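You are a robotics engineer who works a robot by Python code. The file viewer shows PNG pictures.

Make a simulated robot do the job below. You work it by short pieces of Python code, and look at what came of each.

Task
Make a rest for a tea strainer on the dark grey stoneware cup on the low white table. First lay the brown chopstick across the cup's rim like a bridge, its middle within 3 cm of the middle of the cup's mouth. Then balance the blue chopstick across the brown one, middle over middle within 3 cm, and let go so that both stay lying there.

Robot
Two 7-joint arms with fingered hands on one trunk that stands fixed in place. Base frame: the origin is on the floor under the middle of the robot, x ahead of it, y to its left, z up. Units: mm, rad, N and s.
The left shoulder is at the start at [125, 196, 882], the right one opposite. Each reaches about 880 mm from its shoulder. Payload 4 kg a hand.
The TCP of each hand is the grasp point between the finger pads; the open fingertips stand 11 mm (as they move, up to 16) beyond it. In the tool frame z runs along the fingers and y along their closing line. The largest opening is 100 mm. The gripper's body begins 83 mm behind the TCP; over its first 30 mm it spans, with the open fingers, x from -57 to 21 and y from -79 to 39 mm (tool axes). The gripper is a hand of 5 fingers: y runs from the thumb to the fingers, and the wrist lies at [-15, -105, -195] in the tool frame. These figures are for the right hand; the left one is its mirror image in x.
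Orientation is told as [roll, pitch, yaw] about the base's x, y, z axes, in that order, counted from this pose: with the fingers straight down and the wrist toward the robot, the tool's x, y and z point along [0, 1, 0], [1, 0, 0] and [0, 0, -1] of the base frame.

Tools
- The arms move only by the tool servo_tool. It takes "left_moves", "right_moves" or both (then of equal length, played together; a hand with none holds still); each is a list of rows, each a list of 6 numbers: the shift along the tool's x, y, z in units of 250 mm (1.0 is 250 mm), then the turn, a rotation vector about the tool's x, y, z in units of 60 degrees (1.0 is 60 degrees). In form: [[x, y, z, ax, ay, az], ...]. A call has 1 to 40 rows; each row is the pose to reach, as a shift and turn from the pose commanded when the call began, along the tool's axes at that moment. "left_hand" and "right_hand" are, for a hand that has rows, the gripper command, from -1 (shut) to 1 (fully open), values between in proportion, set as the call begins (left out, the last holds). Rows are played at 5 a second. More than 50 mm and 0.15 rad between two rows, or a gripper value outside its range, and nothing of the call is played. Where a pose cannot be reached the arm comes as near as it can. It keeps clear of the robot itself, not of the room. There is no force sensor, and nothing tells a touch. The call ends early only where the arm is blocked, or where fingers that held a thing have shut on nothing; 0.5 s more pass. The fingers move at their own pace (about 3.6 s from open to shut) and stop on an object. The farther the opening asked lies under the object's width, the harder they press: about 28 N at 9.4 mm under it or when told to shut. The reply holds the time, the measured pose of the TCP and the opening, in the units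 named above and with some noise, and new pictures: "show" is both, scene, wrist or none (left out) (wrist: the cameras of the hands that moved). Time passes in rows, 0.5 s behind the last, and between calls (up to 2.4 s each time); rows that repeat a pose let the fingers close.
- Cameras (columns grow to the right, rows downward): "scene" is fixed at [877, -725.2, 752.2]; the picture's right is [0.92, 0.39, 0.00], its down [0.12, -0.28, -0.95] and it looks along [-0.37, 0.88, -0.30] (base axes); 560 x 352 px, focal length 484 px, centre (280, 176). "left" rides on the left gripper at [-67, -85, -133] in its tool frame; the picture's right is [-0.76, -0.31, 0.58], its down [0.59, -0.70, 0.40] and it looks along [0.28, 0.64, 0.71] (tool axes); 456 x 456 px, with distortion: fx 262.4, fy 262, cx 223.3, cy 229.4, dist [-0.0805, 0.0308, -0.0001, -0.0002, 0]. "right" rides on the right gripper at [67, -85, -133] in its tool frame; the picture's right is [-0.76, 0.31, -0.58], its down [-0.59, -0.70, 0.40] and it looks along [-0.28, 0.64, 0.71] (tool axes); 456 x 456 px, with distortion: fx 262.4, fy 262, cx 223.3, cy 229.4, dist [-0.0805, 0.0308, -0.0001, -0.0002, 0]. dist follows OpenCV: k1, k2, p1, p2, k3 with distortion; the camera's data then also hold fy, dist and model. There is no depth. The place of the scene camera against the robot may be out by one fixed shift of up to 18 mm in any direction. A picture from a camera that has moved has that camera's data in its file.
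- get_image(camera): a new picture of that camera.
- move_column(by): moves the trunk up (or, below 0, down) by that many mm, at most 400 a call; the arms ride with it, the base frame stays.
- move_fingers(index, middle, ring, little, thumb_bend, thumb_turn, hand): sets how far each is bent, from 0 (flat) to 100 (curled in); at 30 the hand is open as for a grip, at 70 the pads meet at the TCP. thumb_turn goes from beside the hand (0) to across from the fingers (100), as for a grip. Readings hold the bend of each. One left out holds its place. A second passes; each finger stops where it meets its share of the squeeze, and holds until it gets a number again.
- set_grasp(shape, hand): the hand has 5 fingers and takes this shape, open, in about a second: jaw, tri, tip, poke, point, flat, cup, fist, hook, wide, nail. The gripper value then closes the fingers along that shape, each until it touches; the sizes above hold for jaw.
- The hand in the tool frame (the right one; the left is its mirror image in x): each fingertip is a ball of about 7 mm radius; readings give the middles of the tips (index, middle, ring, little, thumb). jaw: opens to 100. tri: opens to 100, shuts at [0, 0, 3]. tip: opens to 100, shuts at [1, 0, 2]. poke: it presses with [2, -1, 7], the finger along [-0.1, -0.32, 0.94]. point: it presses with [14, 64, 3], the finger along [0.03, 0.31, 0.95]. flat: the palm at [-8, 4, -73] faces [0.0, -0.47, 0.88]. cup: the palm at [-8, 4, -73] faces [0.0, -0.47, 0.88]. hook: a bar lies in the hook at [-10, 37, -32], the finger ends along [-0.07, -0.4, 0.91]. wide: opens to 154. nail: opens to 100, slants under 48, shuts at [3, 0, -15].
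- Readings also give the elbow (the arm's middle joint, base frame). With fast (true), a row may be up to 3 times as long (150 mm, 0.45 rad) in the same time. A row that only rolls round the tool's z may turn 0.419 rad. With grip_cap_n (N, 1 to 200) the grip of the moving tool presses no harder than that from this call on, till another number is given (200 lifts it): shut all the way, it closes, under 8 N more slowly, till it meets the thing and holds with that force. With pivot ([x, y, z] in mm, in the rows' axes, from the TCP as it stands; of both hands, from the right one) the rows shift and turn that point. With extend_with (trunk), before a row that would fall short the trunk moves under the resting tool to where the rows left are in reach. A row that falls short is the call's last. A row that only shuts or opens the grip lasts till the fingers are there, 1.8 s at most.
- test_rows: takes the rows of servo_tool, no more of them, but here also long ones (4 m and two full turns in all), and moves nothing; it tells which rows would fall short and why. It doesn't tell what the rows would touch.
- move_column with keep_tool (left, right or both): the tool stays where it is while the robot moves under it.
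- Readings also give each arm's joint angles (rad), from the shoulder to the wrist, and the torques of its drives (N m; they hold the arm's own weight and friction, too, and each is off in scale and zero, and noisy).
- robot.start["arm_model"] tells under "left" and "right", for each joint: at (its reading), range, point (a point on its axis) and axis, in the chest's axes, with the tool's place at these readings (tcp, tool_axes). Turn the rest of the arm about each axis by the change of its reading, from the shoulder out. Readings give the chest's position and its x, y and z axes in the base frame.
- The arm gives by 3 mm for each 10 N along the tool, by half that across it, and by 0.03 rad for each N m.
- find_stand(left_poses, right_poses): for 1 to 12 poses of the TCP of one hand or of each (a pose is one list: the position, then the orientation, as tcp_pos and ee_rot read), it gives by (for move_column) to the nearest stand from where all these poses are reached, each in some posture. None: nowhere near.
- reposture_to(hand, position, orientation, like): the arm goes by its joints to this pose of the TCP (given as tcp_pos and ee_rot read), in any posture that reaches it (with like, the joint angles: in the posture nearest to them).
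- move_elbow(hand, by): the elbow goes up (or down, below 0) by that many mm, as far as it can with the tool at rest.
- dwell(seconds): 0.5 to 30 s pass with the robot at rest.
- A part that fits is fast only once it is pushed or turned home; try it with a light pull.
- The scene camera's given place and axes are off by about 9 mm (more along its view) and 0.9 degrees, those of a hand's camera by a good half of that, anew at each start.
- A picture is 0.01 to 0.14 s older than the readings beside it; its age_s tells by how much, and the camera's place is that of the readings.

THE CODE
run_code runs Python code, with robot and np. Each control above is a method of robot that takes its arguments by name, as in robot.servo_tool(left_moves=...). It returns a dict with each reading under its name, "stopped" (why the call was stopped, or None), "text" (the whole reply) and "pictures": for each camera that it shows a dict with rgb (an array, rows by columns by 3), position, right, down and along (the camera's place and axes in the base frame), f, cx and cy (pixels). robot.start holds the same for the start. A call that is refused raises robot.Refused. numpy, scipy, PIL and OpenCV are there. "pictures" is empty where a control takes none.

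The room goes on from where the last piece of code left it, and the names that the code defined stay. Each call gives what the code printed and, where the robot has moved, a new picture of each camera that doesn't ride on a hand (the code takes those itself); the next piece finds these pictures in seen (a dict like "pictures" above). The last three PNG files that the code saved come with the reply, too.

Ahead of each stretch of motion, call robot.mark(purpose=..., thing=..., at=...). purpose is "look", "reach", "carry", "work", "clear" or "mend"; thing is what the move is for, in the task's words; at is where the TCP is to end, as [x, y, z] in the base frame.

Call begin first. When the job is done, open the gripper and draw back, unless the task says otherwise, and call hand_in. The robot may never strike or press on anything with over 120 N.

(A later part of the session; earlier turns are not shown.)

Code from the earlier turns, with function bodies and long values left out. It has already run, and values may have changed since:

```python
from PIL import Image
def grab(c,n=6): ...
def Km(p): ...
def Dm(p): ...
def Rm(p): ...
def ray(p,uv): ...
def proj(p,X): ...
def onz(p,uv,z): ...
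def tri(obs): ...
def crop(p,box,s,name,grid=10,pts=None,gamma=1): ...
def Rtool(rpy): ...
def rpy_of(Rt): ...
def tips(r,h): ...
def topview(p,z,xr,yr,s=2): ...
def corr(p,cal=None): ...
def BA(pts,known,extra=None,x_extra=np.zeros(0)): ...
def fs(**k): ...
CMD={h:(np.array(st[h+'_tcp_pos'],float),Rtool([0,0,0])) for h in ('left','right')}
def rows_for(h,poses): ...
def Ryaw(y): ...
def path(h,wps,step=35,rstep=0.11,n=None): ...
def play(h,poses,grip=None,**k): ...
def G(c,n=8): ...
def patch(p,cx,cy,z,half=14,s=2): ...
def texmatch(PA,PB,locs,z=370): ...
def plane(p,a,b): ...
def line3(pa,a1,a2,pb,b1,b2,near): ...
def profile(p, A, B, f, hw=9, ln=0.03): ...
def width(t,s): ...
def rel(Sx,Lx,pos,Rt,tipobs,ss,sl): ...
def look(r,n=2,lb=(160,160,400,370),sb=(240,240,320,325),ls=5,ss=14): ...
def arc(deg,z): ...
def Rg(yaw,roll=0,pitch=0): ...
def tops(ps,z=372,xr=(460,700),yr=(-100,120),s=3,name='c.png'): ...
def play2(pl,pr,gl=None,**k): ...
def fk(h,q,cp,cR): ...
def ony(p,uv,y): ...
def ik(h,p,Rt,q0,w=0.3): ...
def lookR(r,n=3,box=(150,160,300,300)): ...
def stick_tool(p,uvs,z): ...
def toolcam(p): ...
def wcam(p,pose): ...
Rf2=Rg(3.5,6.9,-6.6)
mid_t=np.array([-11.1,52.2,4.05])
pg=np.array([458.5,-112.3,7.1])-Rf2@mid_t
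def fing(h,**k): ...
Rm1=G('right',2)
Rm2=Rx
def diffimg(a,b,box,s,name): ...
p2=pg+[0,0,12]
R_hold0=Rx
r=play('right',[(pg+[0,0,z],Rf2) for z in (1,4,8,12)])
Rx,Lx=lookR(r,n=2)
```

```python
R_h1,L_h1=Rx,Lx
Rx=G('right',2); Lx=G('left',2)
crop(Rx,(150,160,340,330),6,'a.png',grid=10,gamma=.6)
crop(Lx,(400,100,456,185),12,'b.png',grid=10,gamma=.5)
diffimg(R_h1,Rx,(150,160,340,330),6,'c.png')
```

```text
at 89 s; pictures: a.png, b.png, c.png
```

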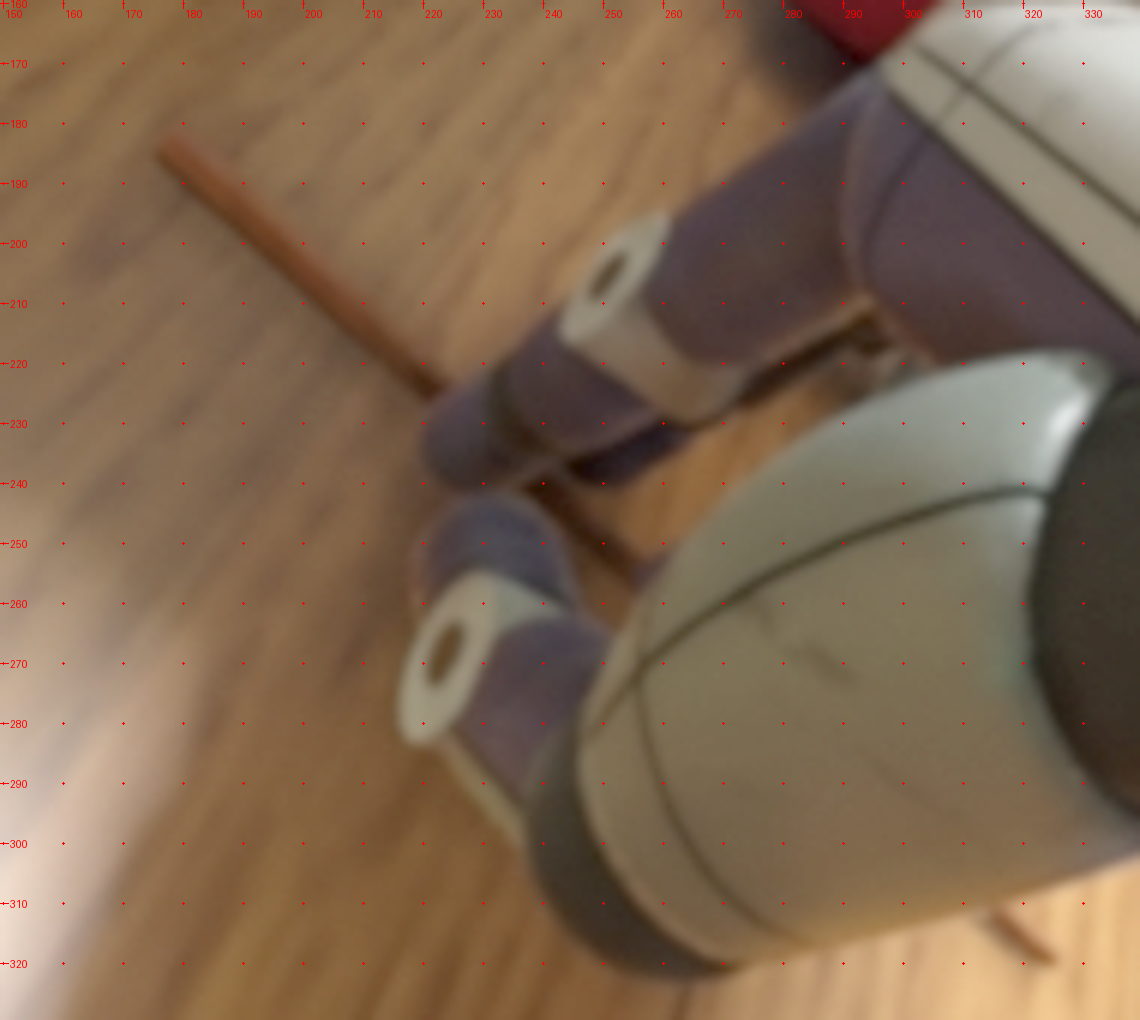

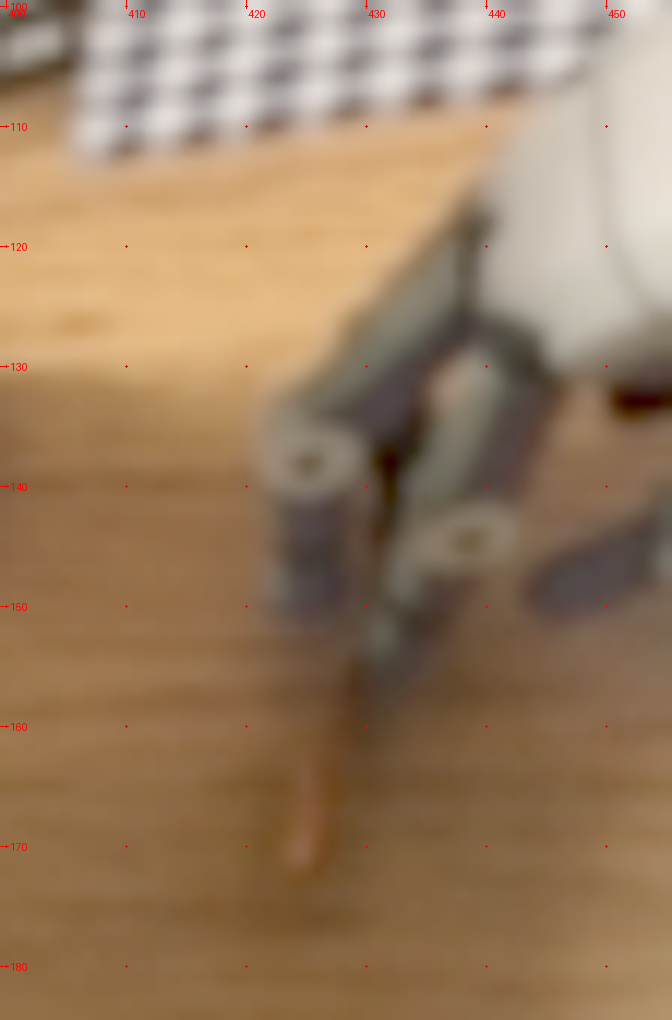

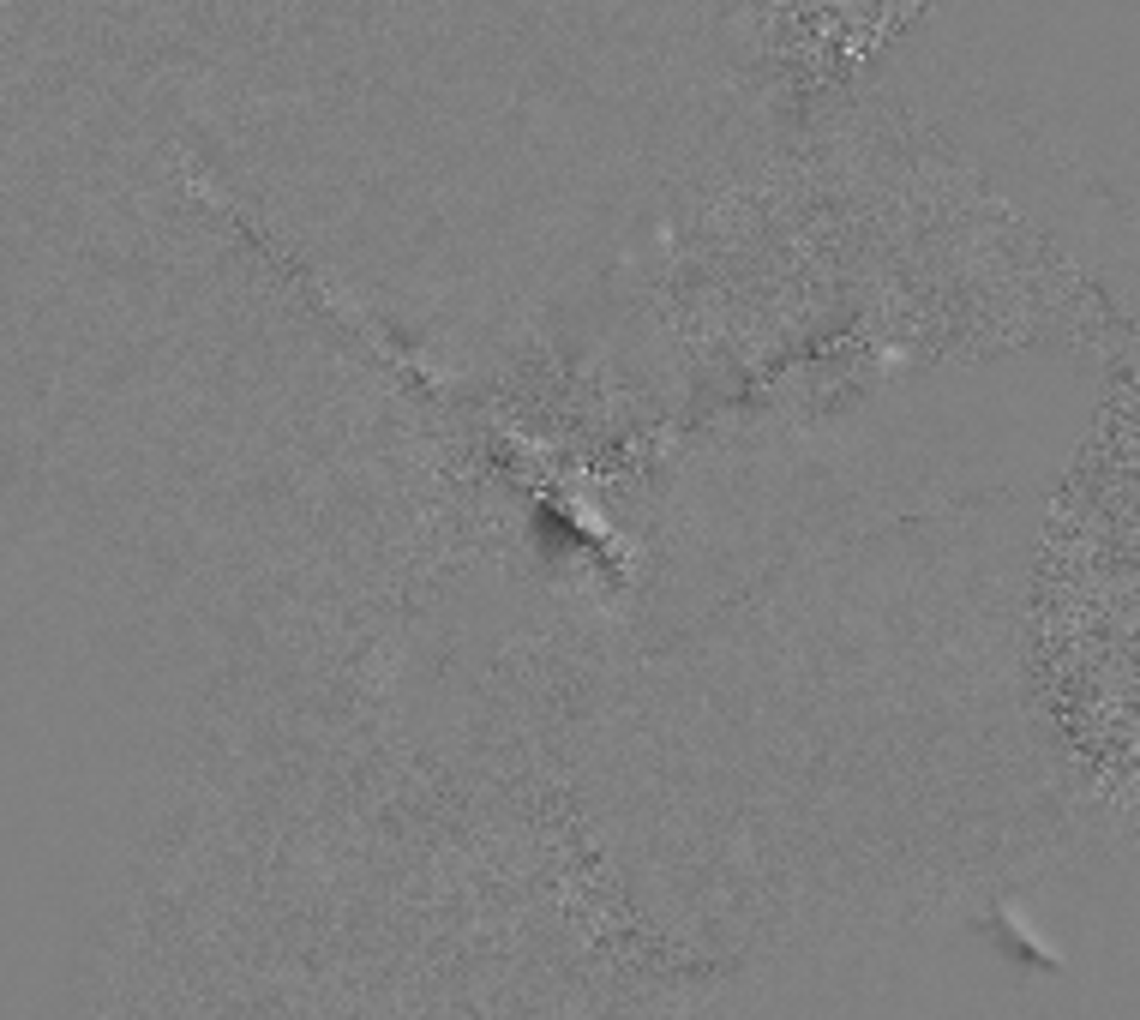

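```python
wc=wcam(Rx,CMD['right']); lc=corr(Lx)
print('floor ref',proj(lc,[[444.2,-44.5,2.6],[454.4,-211.6,2]]))
off=np.array([431,175.3])-proj(lc,[[444.2,-44.5,2.6]])[0]
A=tri([(wc,(177,183.7)),(lc,np.array([424.3,171.7])-off)]); print(A)
A=A[0] if isinstance(A,tuple) else A
dd=ray(wc,(324.5,319.5)); dd/=np.linalg.norm(dd)
ts=np.arange(150,350,.2); Pp=wc['position']+ts[:,None]*dd; e=np.abs(np.linalg.norm(Pp-A,axis=1)-167.5)
B=Pp[e.argmin()]; print(B, onz(wc,(324.5,319.5),2))
P0,R0_=CMD['right']
At=R0_.T@(A-P0); Bt=R0_.T@(B-P0); print(At,Bt)
ut=(Bt-At)/np.linalg.norm(Bt-At)
for t_ in np.array(r['right_fingertips'])[:3]:
    c=At+ut*((t_-At)@ut); print(c.round(1),(c-t_).round(1),np.linalg.norm(c-t_).round(1))
```

```text
floor ref [[431.33823132 173.21945986]
 [432.17010352 118.581836  ]]
(array([456.93864462, -43.79035822,  19.07919106]), [array([ 0.9, -0.1]), array([0.1, 0.2])])
[ 445.77679921 -210.08880227    2.91951605] [ 446.6923488  -211.03591799    2.        ]
[56.84250356 54.80418905 12.59656013] [-108.90156947   31.79465431    6.24376949]
[ 4.6 47.6 10.6] [-1.8 11.2  6.3] 12.9
[-9.2 45.6 10.1] [ 0.9 -8.2  6.3] 10.3
[-28.8  42.9   9.3] [-1.5  8.4  9.7] 12.9
at 89 s; pictures: none, as the robot has not moved
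```

```python
R_h2=Rx
r=robot.dwell(seconds=2); print(r['t'],r['right_fingertips'],r['right_bend'])
Rx=G('right',2); Lx=G('left',2)
crop(Rx,(150,160,340,330),6,'a.png',grid=10,gamma=.6)
crop(Lx,(400,100,456,185),12,'b.png',grid=10,gamma=.5)
diffimg(R_h2,Rx,(150,160,340,330),6,'c.png')
```

```text
91.2 [[6.1, 42.3, 4.2], [-11.1, 52.0, 3.9], [-27.1, 36.4, 0.3], [-37.9, 1.0, -14.4], [4.8, 14.3, -9.1]] [42.0, 34.0, 47.0, 75.0, 82.0, 100.0]
at 91 s; pictures: scene, a.png, b.png, c.png
```

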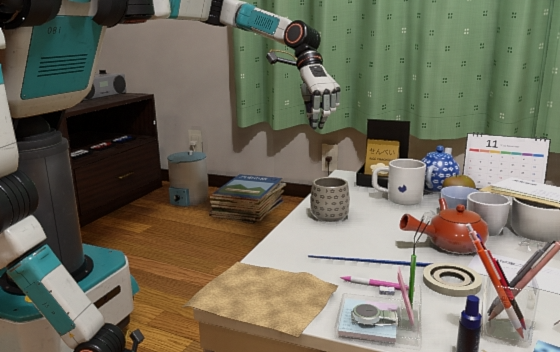

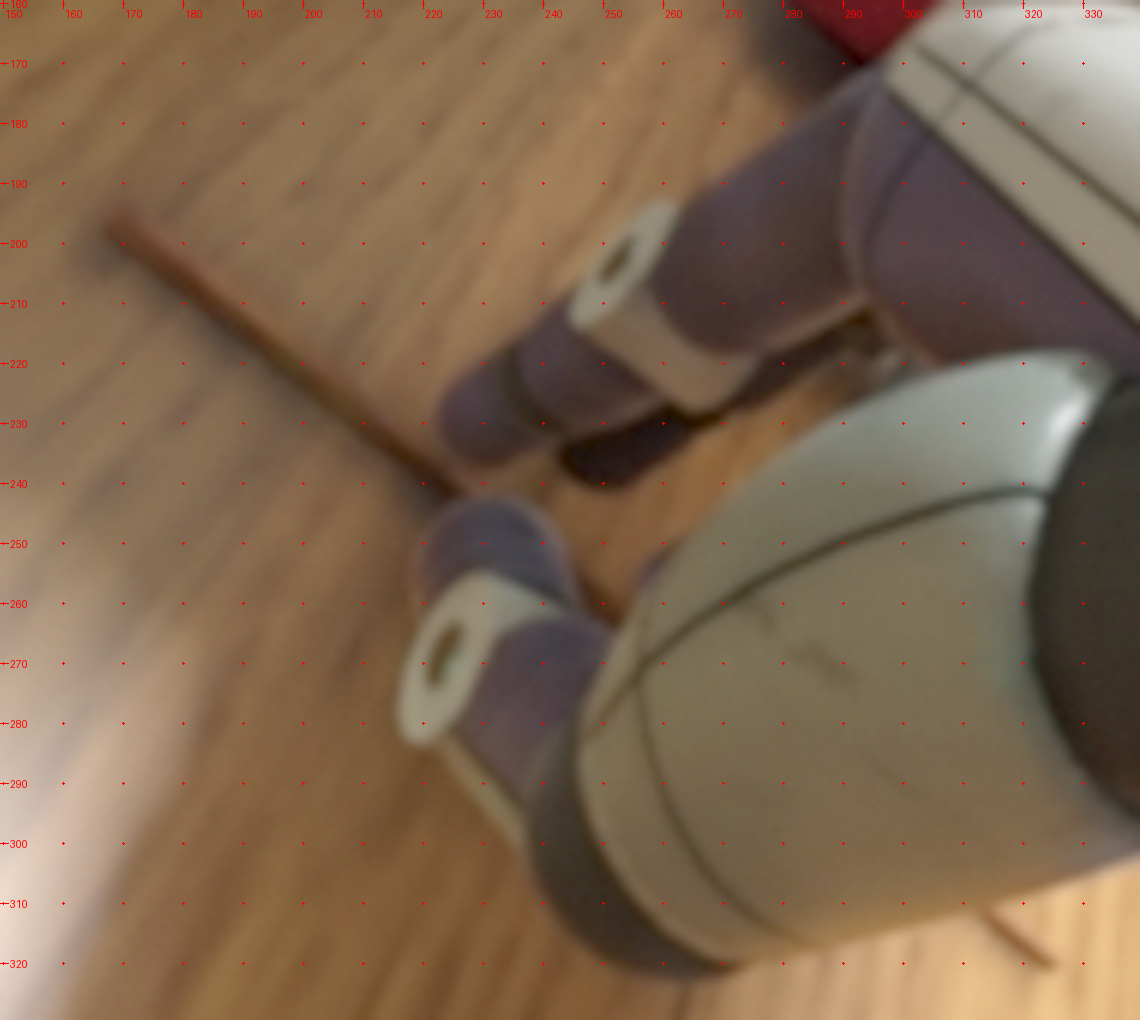

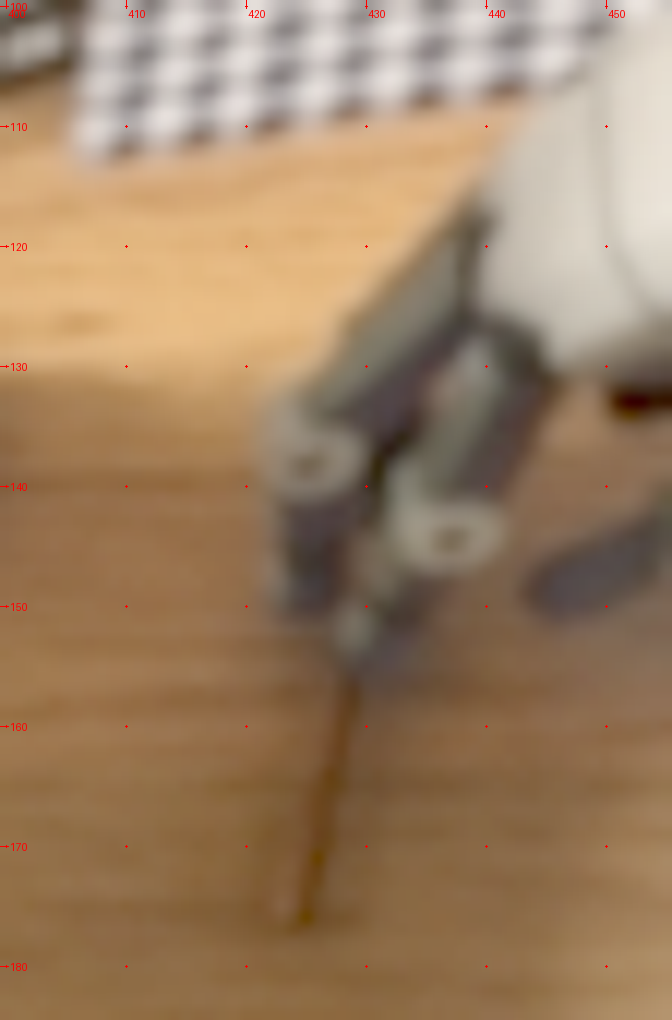

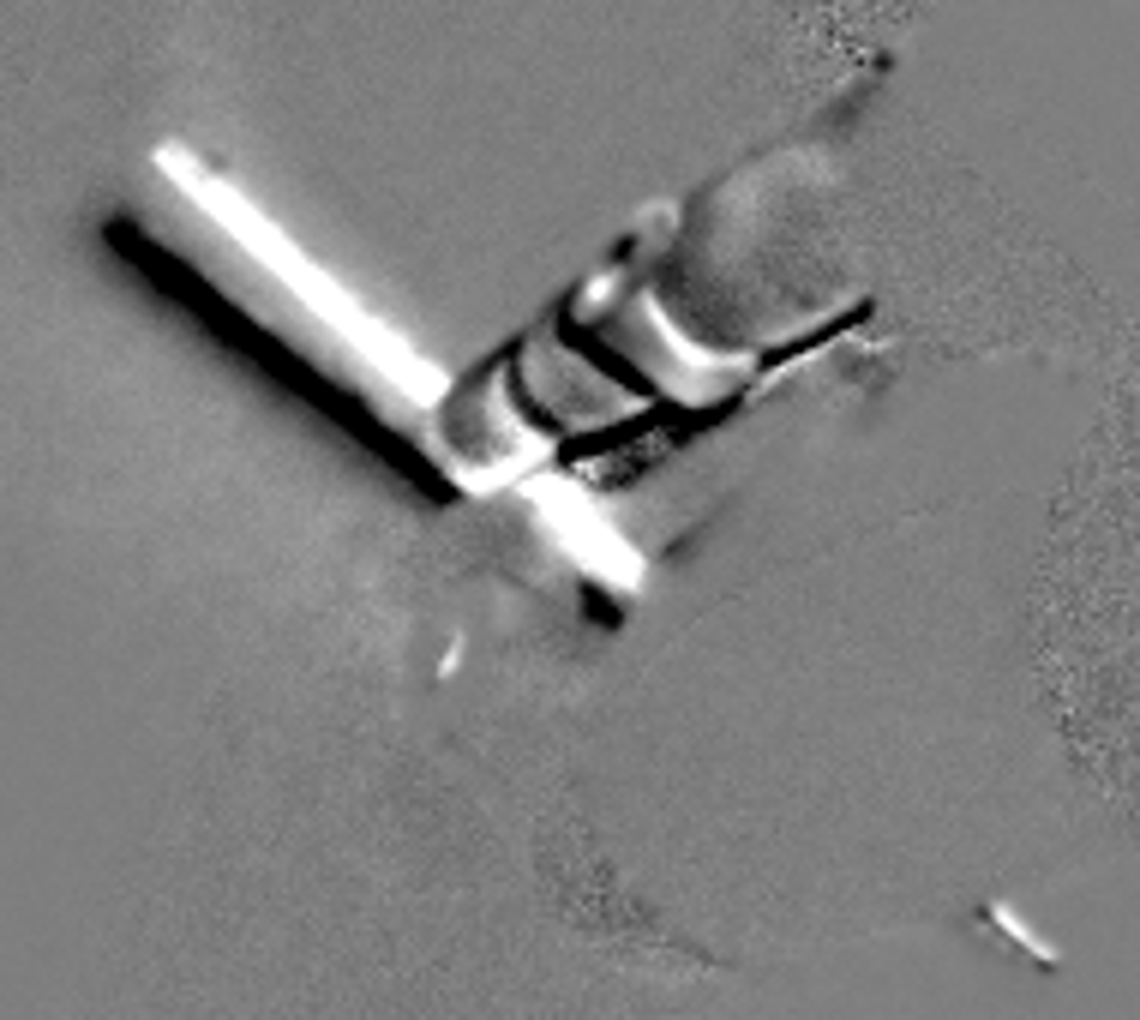

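```python
wc=wcam(Rx,CMD['right'])
A=onz(wc,(168.7,196.5),2.6); B=onz(wc,(324.5,320.3),2); print(A,B,np.linalg.norm(B-A))
us=(B-A)/np.linalg.norm(B-A); ns=np.array([-us[1],us[0],0]); yaw=np.degrees(np.arctan2(ns[1],ns[0])); print(yaw)
Rf3=Rg(yaw,6.5,-6.6)
pg=A+us*66+ns*10.3; pg[2]=7.1; pg=pg-Rf3@mid_t; print(pg)
robot.mark(purpose="mend",thing="brown chopstick",at=[float(v) for v in pg])
r=fing('right',index=53,ring=53)
r=play('right',[(pg+[0,0,z],Rf3) for z in (9,5,2,-0.3)],grip_cap_n=12)
print(tips(r,'right').round(1))
Rx,Lx=lookR(r)
```

```text
[457.25806315 -42.92028397   2.6       ] [ 445.89302827 -211.06721221    2.        ] 168.53163944886396
-3.866735180354666
[411.45504696 -95.38033706   6.34580718]
t 92.5 None [[6.4, 32.1, 3.5], [-11.1, 52.0, 3.9], [-27.7, 29.1, 0.4], [-37.9, 1.0, -14.4], [4.8, 14.3, -9.1]] [50.0, 34.0, 53.0, 75.0, 82.0, 100.0] tau [2.7, -1.6, 0.25, 4.32, -0.14, 1.03, -0.05] [405.4, -105.2, 16.8] [0.119, -0.118, 0.058]
t 93.8 stopped None pos [412.4, -95.2, 6.3] rot [0.111, -0.123, -0.071] gap 5.2 
 tips [[5.9, 28.4, 3.8], [-11.1, 52.0, 3.9], [-27.2, 28.2, 0.1], [-37.9, 1.0, -14.4], [4.8, 14.3, -9.1]] bend [53.0, 34.0, 54.0, 75.0, 82.0, 100.0] 
 q [0.403, -0.117, -0.002, 0.527, 0.138, 0.298, -0.099] tau [2.56, -3.05, 0.87, 2.96, -0.15, 0.31, -0.1] elbow [165.6, -156.5, 479.0] chest [130.3, 0.7, 827.1]
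[[ 441.3  -91.     6.7]
 [ 463.8 -109.5    7.6]
 [ 438.8 -124.2    6.7]
 [ 409.4 -134.3   16.5]
 [ 425.7  -92.4   17.6]]
at 94 s; pictures: scene, a.png, b.png
```

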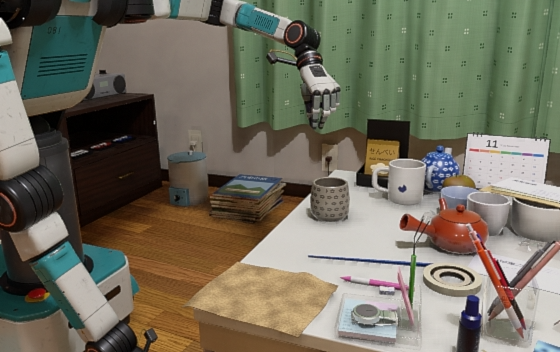

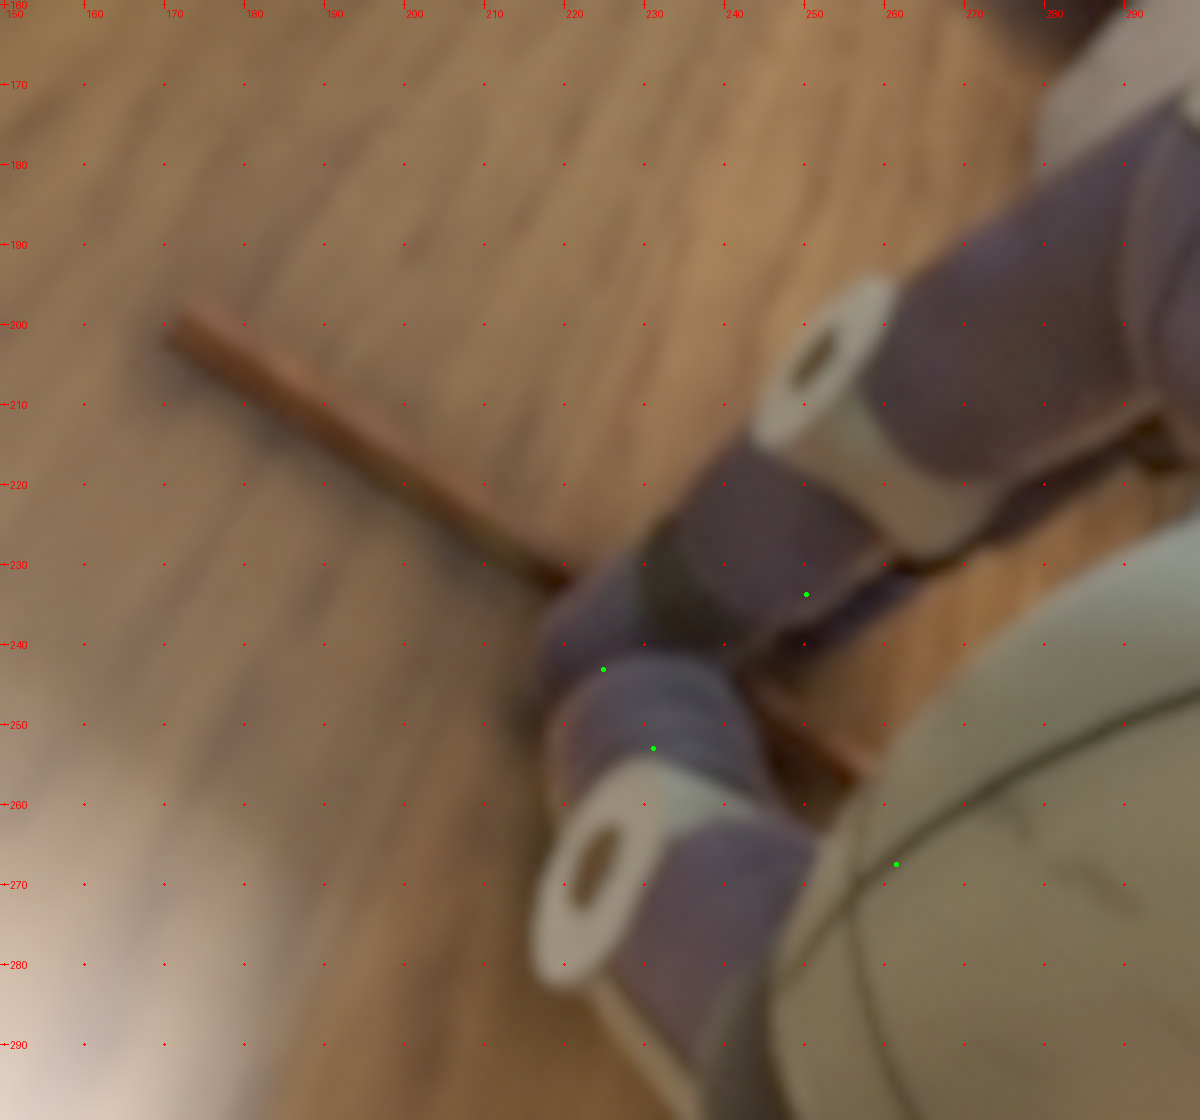

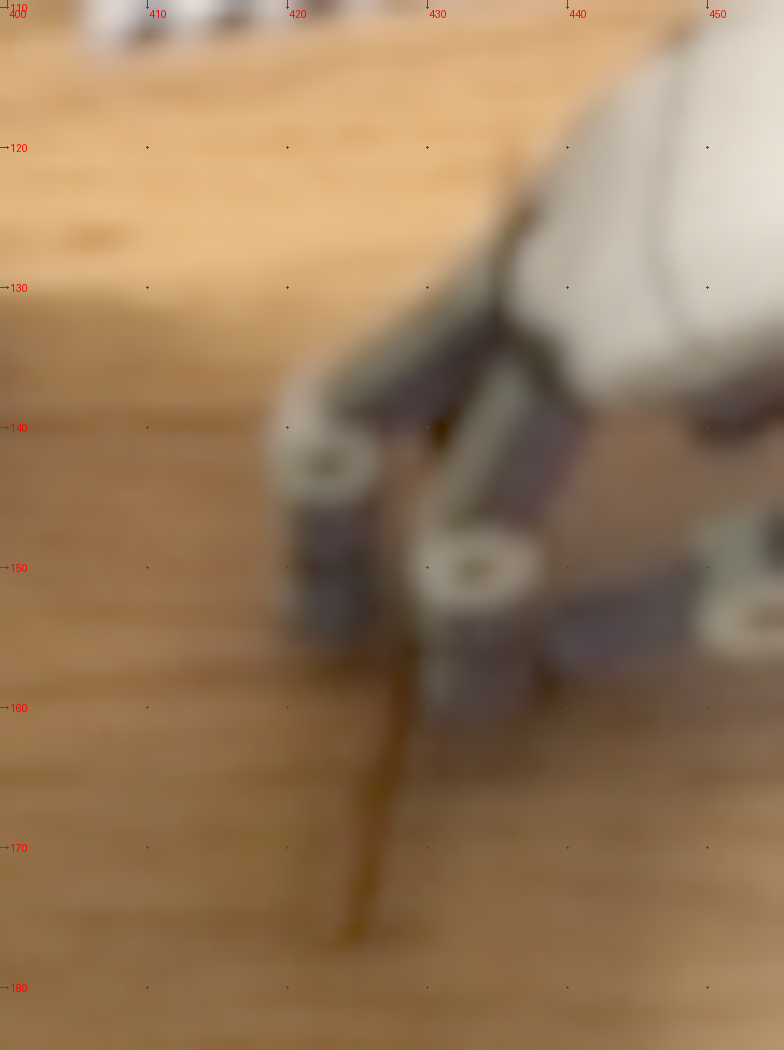

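```python
Rm2=Rx
r=fing('right',index=47.8,ring=47.6)
Rx,Lx=lookR(r)
diffimg(Rm2,Rx,(150,160,340,330),6,'c.png')
```

```text
t 95.1 None [[6.1, 36.2, 4.1], [-10.0, 53.6, 4.0], [-30.2, 37.5, 0.7], [-37.9, 1.0, -14.4], [4.8, 14.3, -9.1]] [47.0, 32.0, 46.0, 75.0, 82.0, 100.0] tau [3.3, -2.58, -0.19, 2.93, -0.17, 0.64, 0.04] [411.4, -94.9, 5.3] [0.114, -0.117, -0.069]
at 95 s; pictures: scene, a.png, b.png, c.png
```

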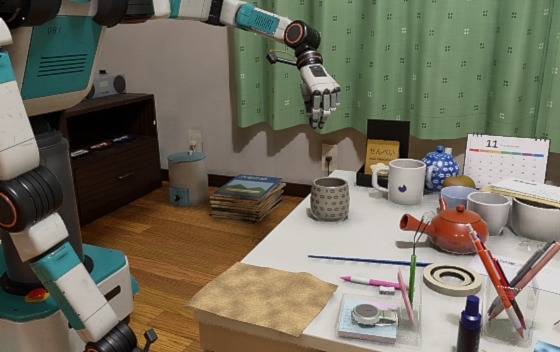

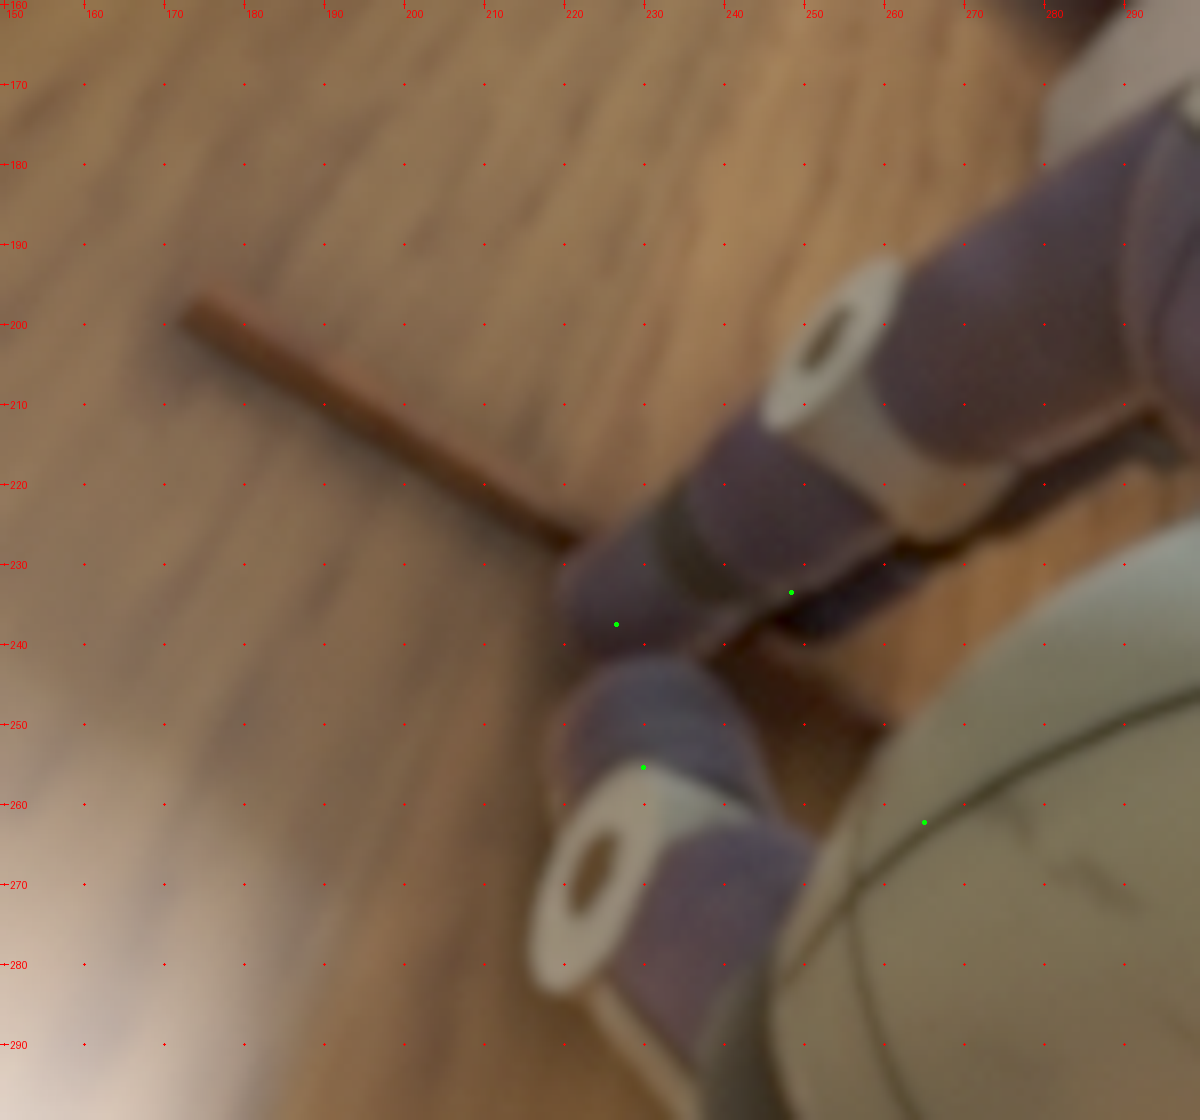

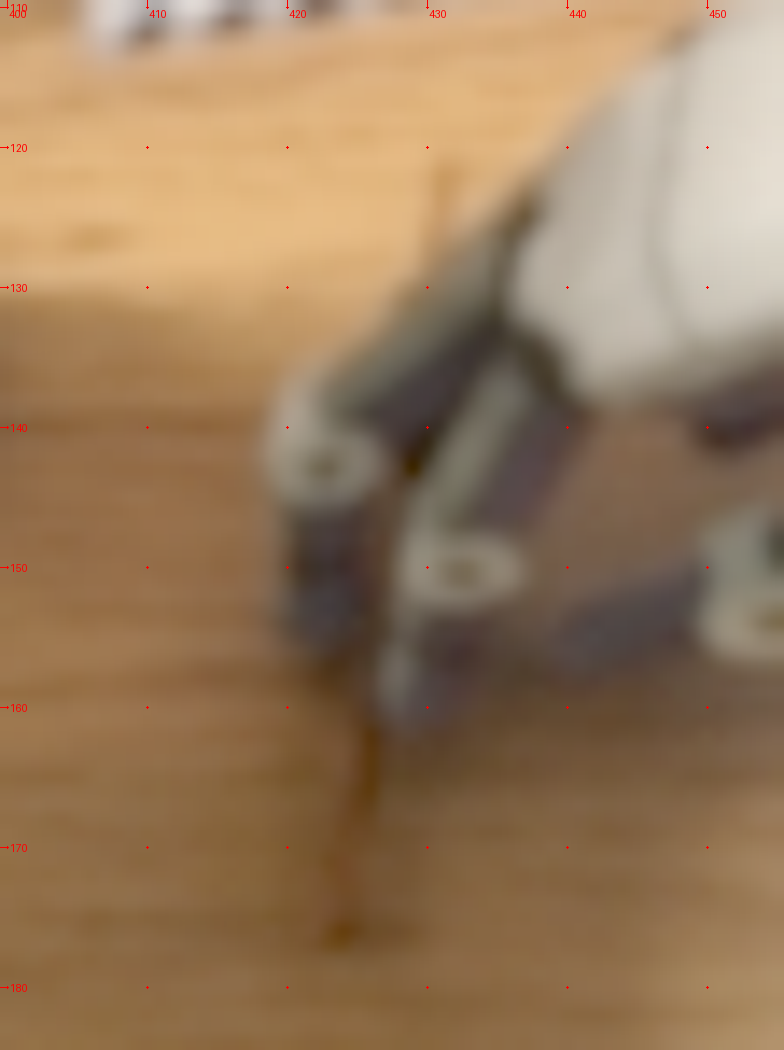

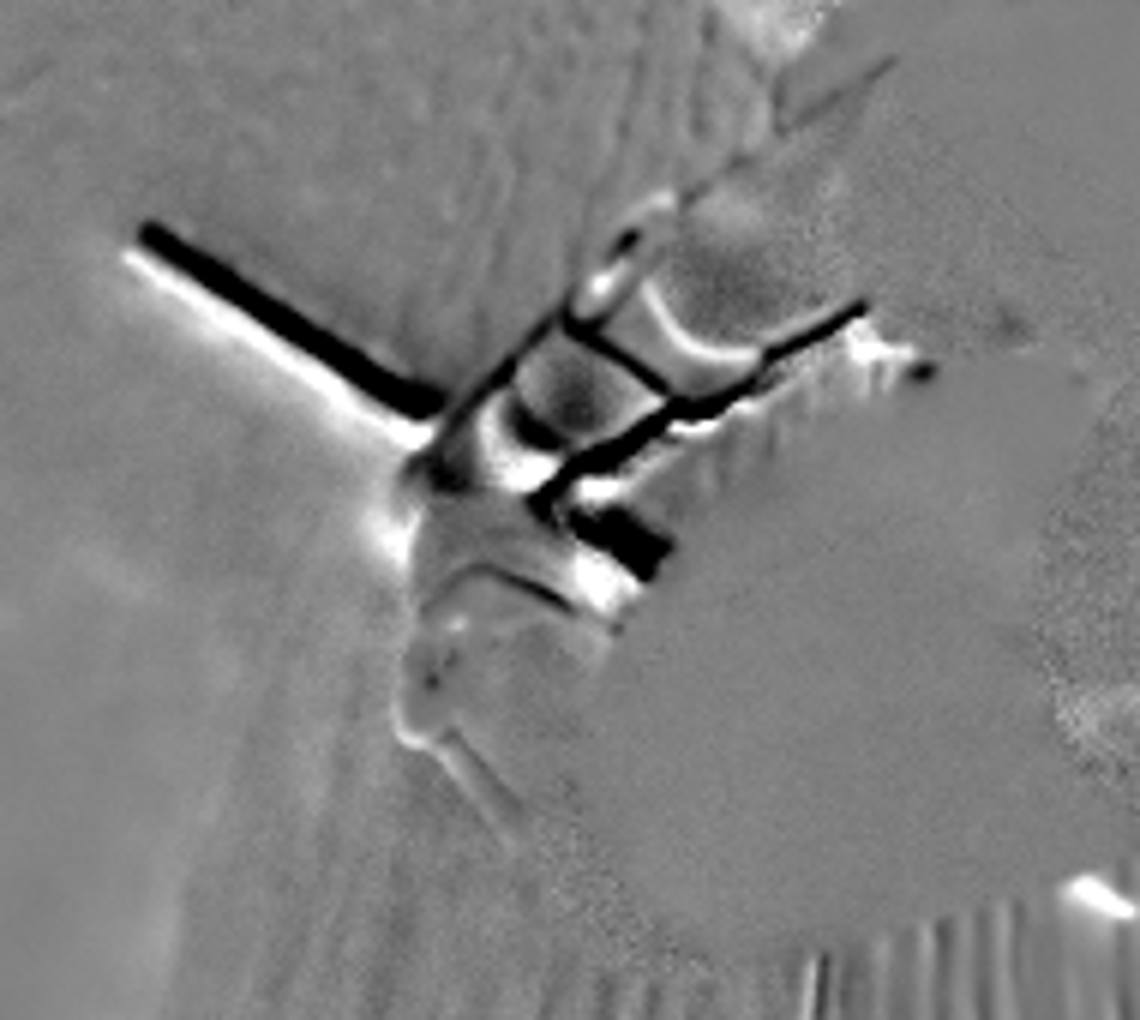

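```python
p2=pg+[0,0,12]
robot.mark(purpose="mend",thing="brown chopstick",at=[float(v) for v in p2])
R_hold0=Rx
r=play('right',[(pg+[0,0,z],Rf3) for z in (0.8,3,7,12)])
Rx=G('right',2); Lx=G('left',2)
crop(Rx,(150,160,340,330),6,'a.png',grid=10,gamma=.6)
crop(Lx,(400,100,456,185),12,'b.png',grid=10,gamma=.5)
diffimg(R_hold0,Rx,(150,160,340,330),6,'c.png')
```

```text
t 96.4 stopped None pos [410.4, -95.1, 17.7] rot [0.113, -0.113, -0.068] gap 11.3 
 tips [[5.9, 35.6, 3.1], [-11.0, 52.5, 3.5], [-28.3, 36.5, -0.8], [-37.9, 1.0, -14.4], [4.8, 14.3, -9.1]] bend [47.0, 34.0, 47.0, 75.0, 82.0, 100.0] 
 q [0.33, -0.099, -0.058, 0.693, 0.321, 0.204, -0.237] tau [4.07, -2.85, 0.07, 3.81, -0.25, 1.02, 0.03] elbow [136.4, -163.6, 479.1] chest [130.7, 0.6, 826.8]
at 96 s; pictures: scene, a.png, b.png, c.png
```

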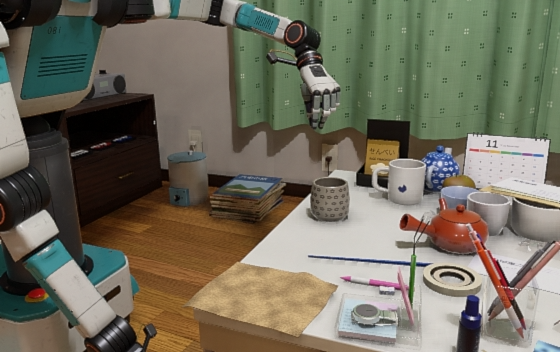

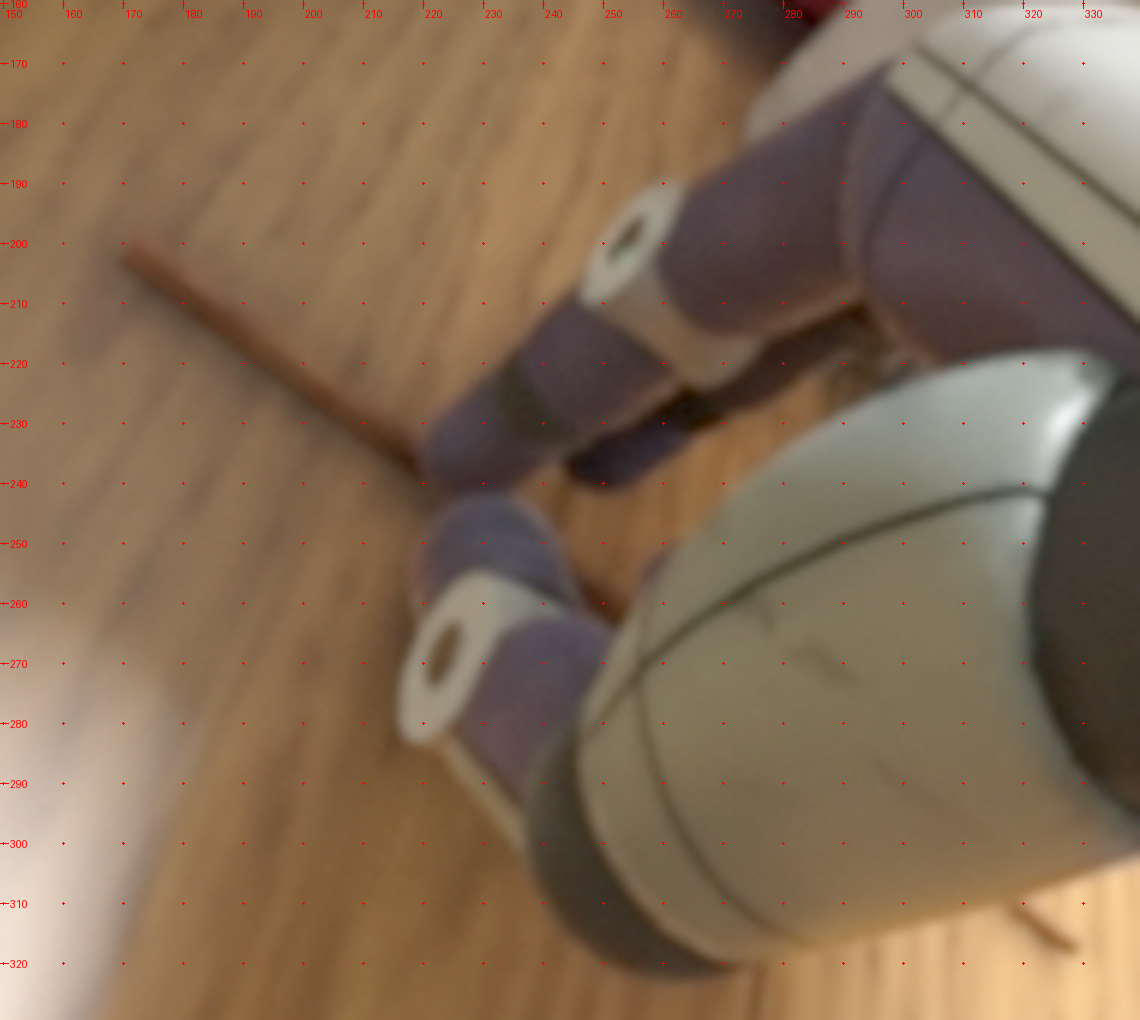

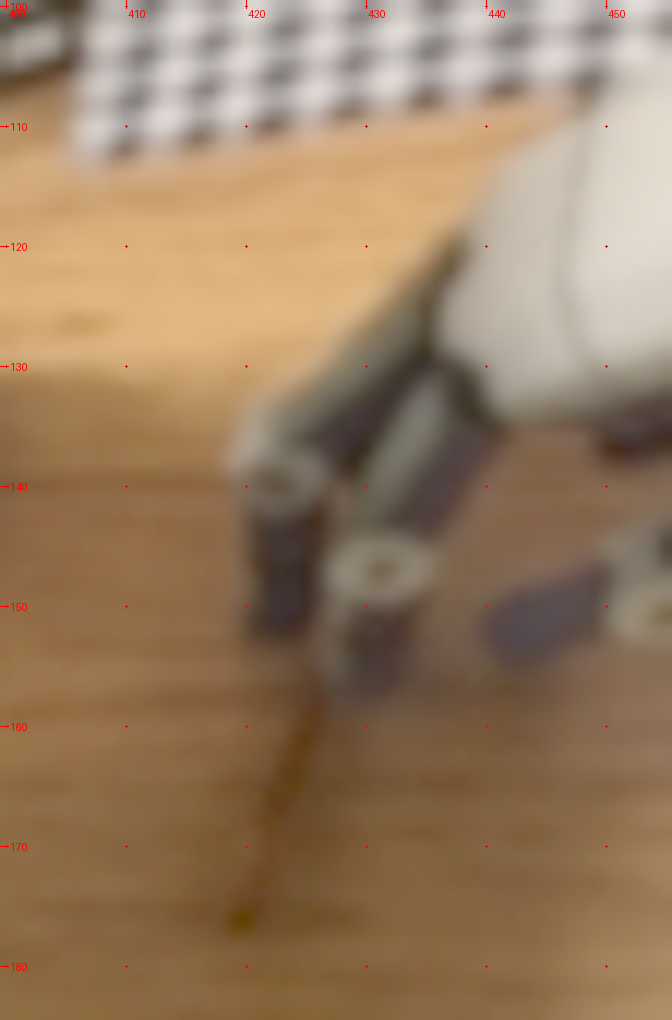

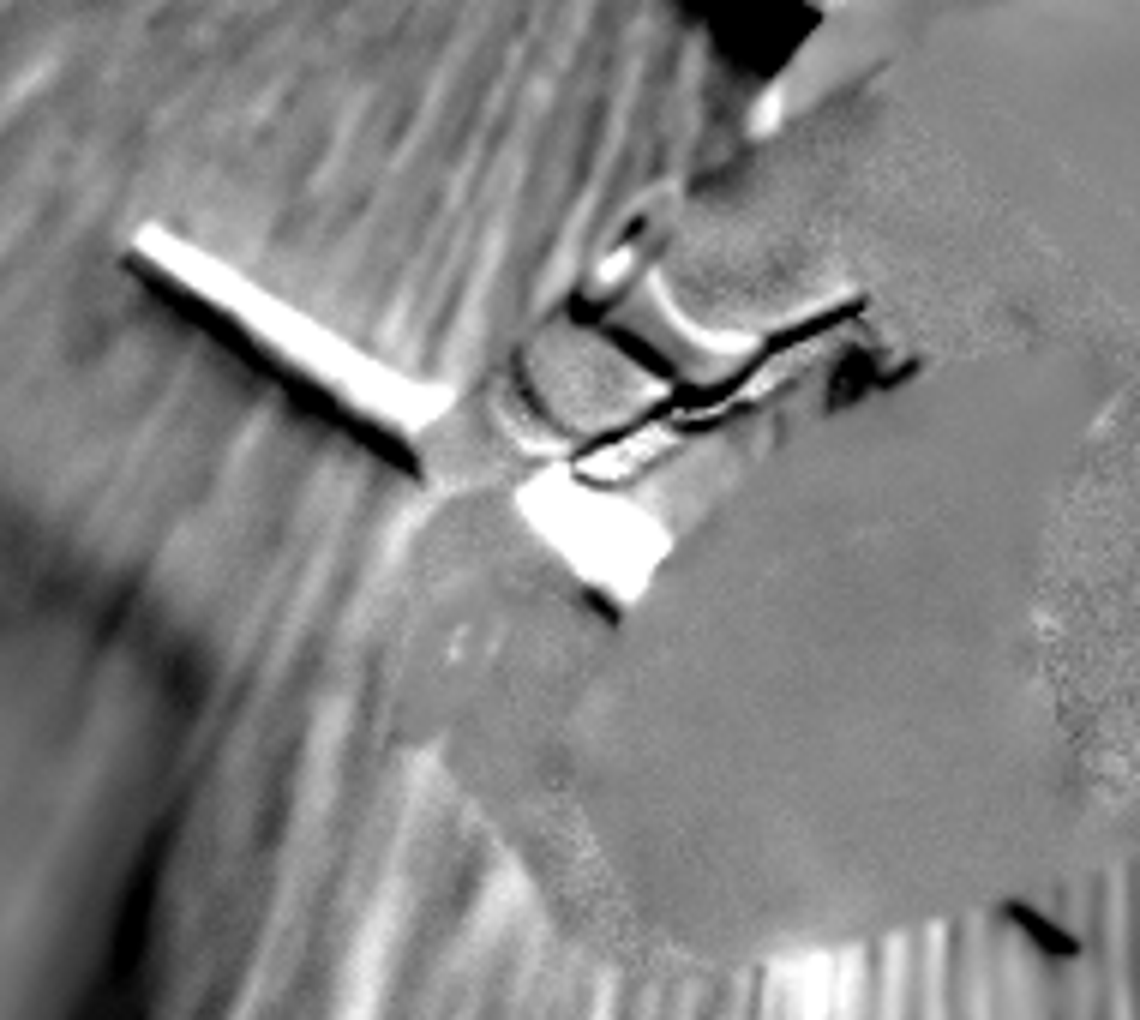

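```python
wc=wcam(Rx,CMD['right'])
A=onz(wc,(171.2,201.3),2.6); B=onz(wc,(328,317.3),2); print(A,B,np.linalg.norm(B-A))
us=(B-A)/np.linalg.norm(B-A); ns=np.array([-us[1],us[0],0]); yaw=np.degrees(np.arctan2(ns[1],ns[0])); print(yaw)
Rn=Rg(yaw); C=A+us*74
pn=np.r_[C[:2],7]-Rn@np.array([3,0,-15.]); print(pn)
t=robot.test_rows(right_moves=rows_for('right',[(pn+[0,0,35],Rn),(pn+[0,0,10],Rn),(pn,Rn),(pn-[0,0,5],Rn)])); print(t['text'])
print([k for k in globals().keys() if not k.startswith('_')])
```

```text
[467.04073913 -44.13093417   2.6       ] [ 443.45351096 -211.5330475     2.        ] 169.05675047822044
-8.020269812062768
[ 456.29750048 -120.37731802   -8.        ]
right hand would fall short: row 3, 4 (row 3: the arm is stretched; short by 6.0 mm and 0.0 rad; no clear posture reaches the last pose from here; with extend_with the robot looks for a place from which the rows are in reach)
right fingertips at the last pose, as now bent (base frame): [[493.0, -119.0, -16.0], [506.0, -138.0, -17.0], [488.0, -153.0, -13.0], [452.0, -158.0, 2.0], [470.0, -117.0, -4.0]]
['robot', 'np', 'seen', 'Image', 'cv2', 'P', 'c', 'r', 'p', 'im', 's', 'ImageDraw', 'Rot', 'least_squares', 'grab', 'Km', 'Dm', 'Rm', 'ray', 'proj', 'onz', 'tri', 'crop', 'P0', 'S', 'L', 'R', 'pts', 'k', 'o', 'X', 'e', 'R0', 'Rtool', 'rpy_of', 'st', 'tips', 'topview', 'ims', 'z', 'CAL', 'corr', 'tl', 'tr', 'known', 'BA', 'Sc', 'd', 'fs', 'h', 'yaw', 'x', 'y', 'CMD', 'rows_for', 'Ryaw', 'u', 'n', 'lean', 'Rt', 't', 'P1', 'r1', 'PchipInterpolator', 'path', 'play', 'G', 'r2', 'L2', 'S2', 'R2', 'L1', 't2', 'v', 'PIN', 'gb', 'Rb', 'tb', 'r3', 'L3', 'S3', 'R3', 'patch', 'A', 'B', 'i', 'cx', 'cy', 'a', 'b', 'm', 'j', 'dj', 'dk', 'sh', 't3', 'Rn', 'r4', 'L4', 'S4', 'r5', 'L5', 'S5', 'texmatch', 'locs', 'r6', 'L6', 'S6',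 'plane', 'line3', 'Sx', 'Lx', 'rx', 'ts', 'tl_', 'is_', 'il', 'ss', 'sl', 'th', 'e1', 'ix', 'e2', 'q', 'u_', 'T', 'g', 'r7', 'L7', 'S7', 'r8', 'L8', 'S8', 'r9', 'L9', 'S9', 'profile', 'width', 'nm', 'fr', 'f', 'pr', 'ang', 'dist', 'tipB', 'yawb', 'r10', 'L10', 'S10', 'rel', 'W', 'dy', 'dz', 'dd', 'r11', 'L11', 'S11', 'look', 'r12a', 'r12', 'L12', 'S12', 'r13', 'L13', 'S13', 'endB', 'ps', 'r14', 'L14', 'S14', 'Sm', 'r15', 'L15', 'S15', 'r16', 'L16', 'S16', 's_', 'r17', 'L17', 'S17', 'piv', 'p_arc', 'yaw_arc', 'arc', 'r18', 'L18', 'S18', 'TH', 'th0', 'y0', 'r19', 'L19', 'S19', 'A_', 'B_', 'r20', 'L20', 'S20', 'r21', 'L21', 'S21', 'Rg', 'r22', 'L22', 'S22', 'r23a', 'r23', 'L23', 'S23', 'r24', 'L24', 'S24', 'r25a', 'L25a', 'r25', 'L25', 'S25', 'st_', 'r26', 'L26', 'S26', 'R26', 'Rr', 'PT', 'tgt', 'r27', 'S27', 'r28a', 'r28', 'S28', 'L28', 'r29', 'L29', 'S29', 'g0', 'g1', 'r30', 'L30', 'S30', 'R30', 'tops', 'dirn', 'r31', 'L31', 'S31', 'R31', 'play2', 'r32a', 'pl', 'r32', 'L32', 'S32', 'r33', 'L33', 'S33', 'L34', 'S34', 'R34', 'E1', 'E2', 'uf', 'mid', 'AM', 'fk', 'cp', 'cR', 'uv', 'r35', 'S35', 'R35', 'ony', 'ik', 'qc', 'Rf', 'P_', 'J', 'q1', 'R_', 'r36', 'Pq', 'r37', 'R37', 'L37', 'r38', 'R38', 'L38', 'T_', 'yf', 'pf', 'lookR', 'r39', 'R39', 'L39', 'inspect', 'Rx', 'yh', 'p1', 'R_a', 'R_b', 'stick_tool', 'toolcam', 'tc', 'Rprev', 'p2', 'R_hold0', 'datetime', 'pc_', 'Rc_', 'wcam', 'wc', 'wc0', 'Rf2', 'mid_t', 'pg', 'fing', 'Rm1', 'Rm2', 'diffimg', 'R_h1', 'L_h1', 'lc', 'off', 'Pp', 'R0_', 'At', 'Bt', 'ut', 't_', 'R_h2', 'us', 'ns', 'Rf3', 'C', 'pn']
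at 96 s; pictures: scene
```

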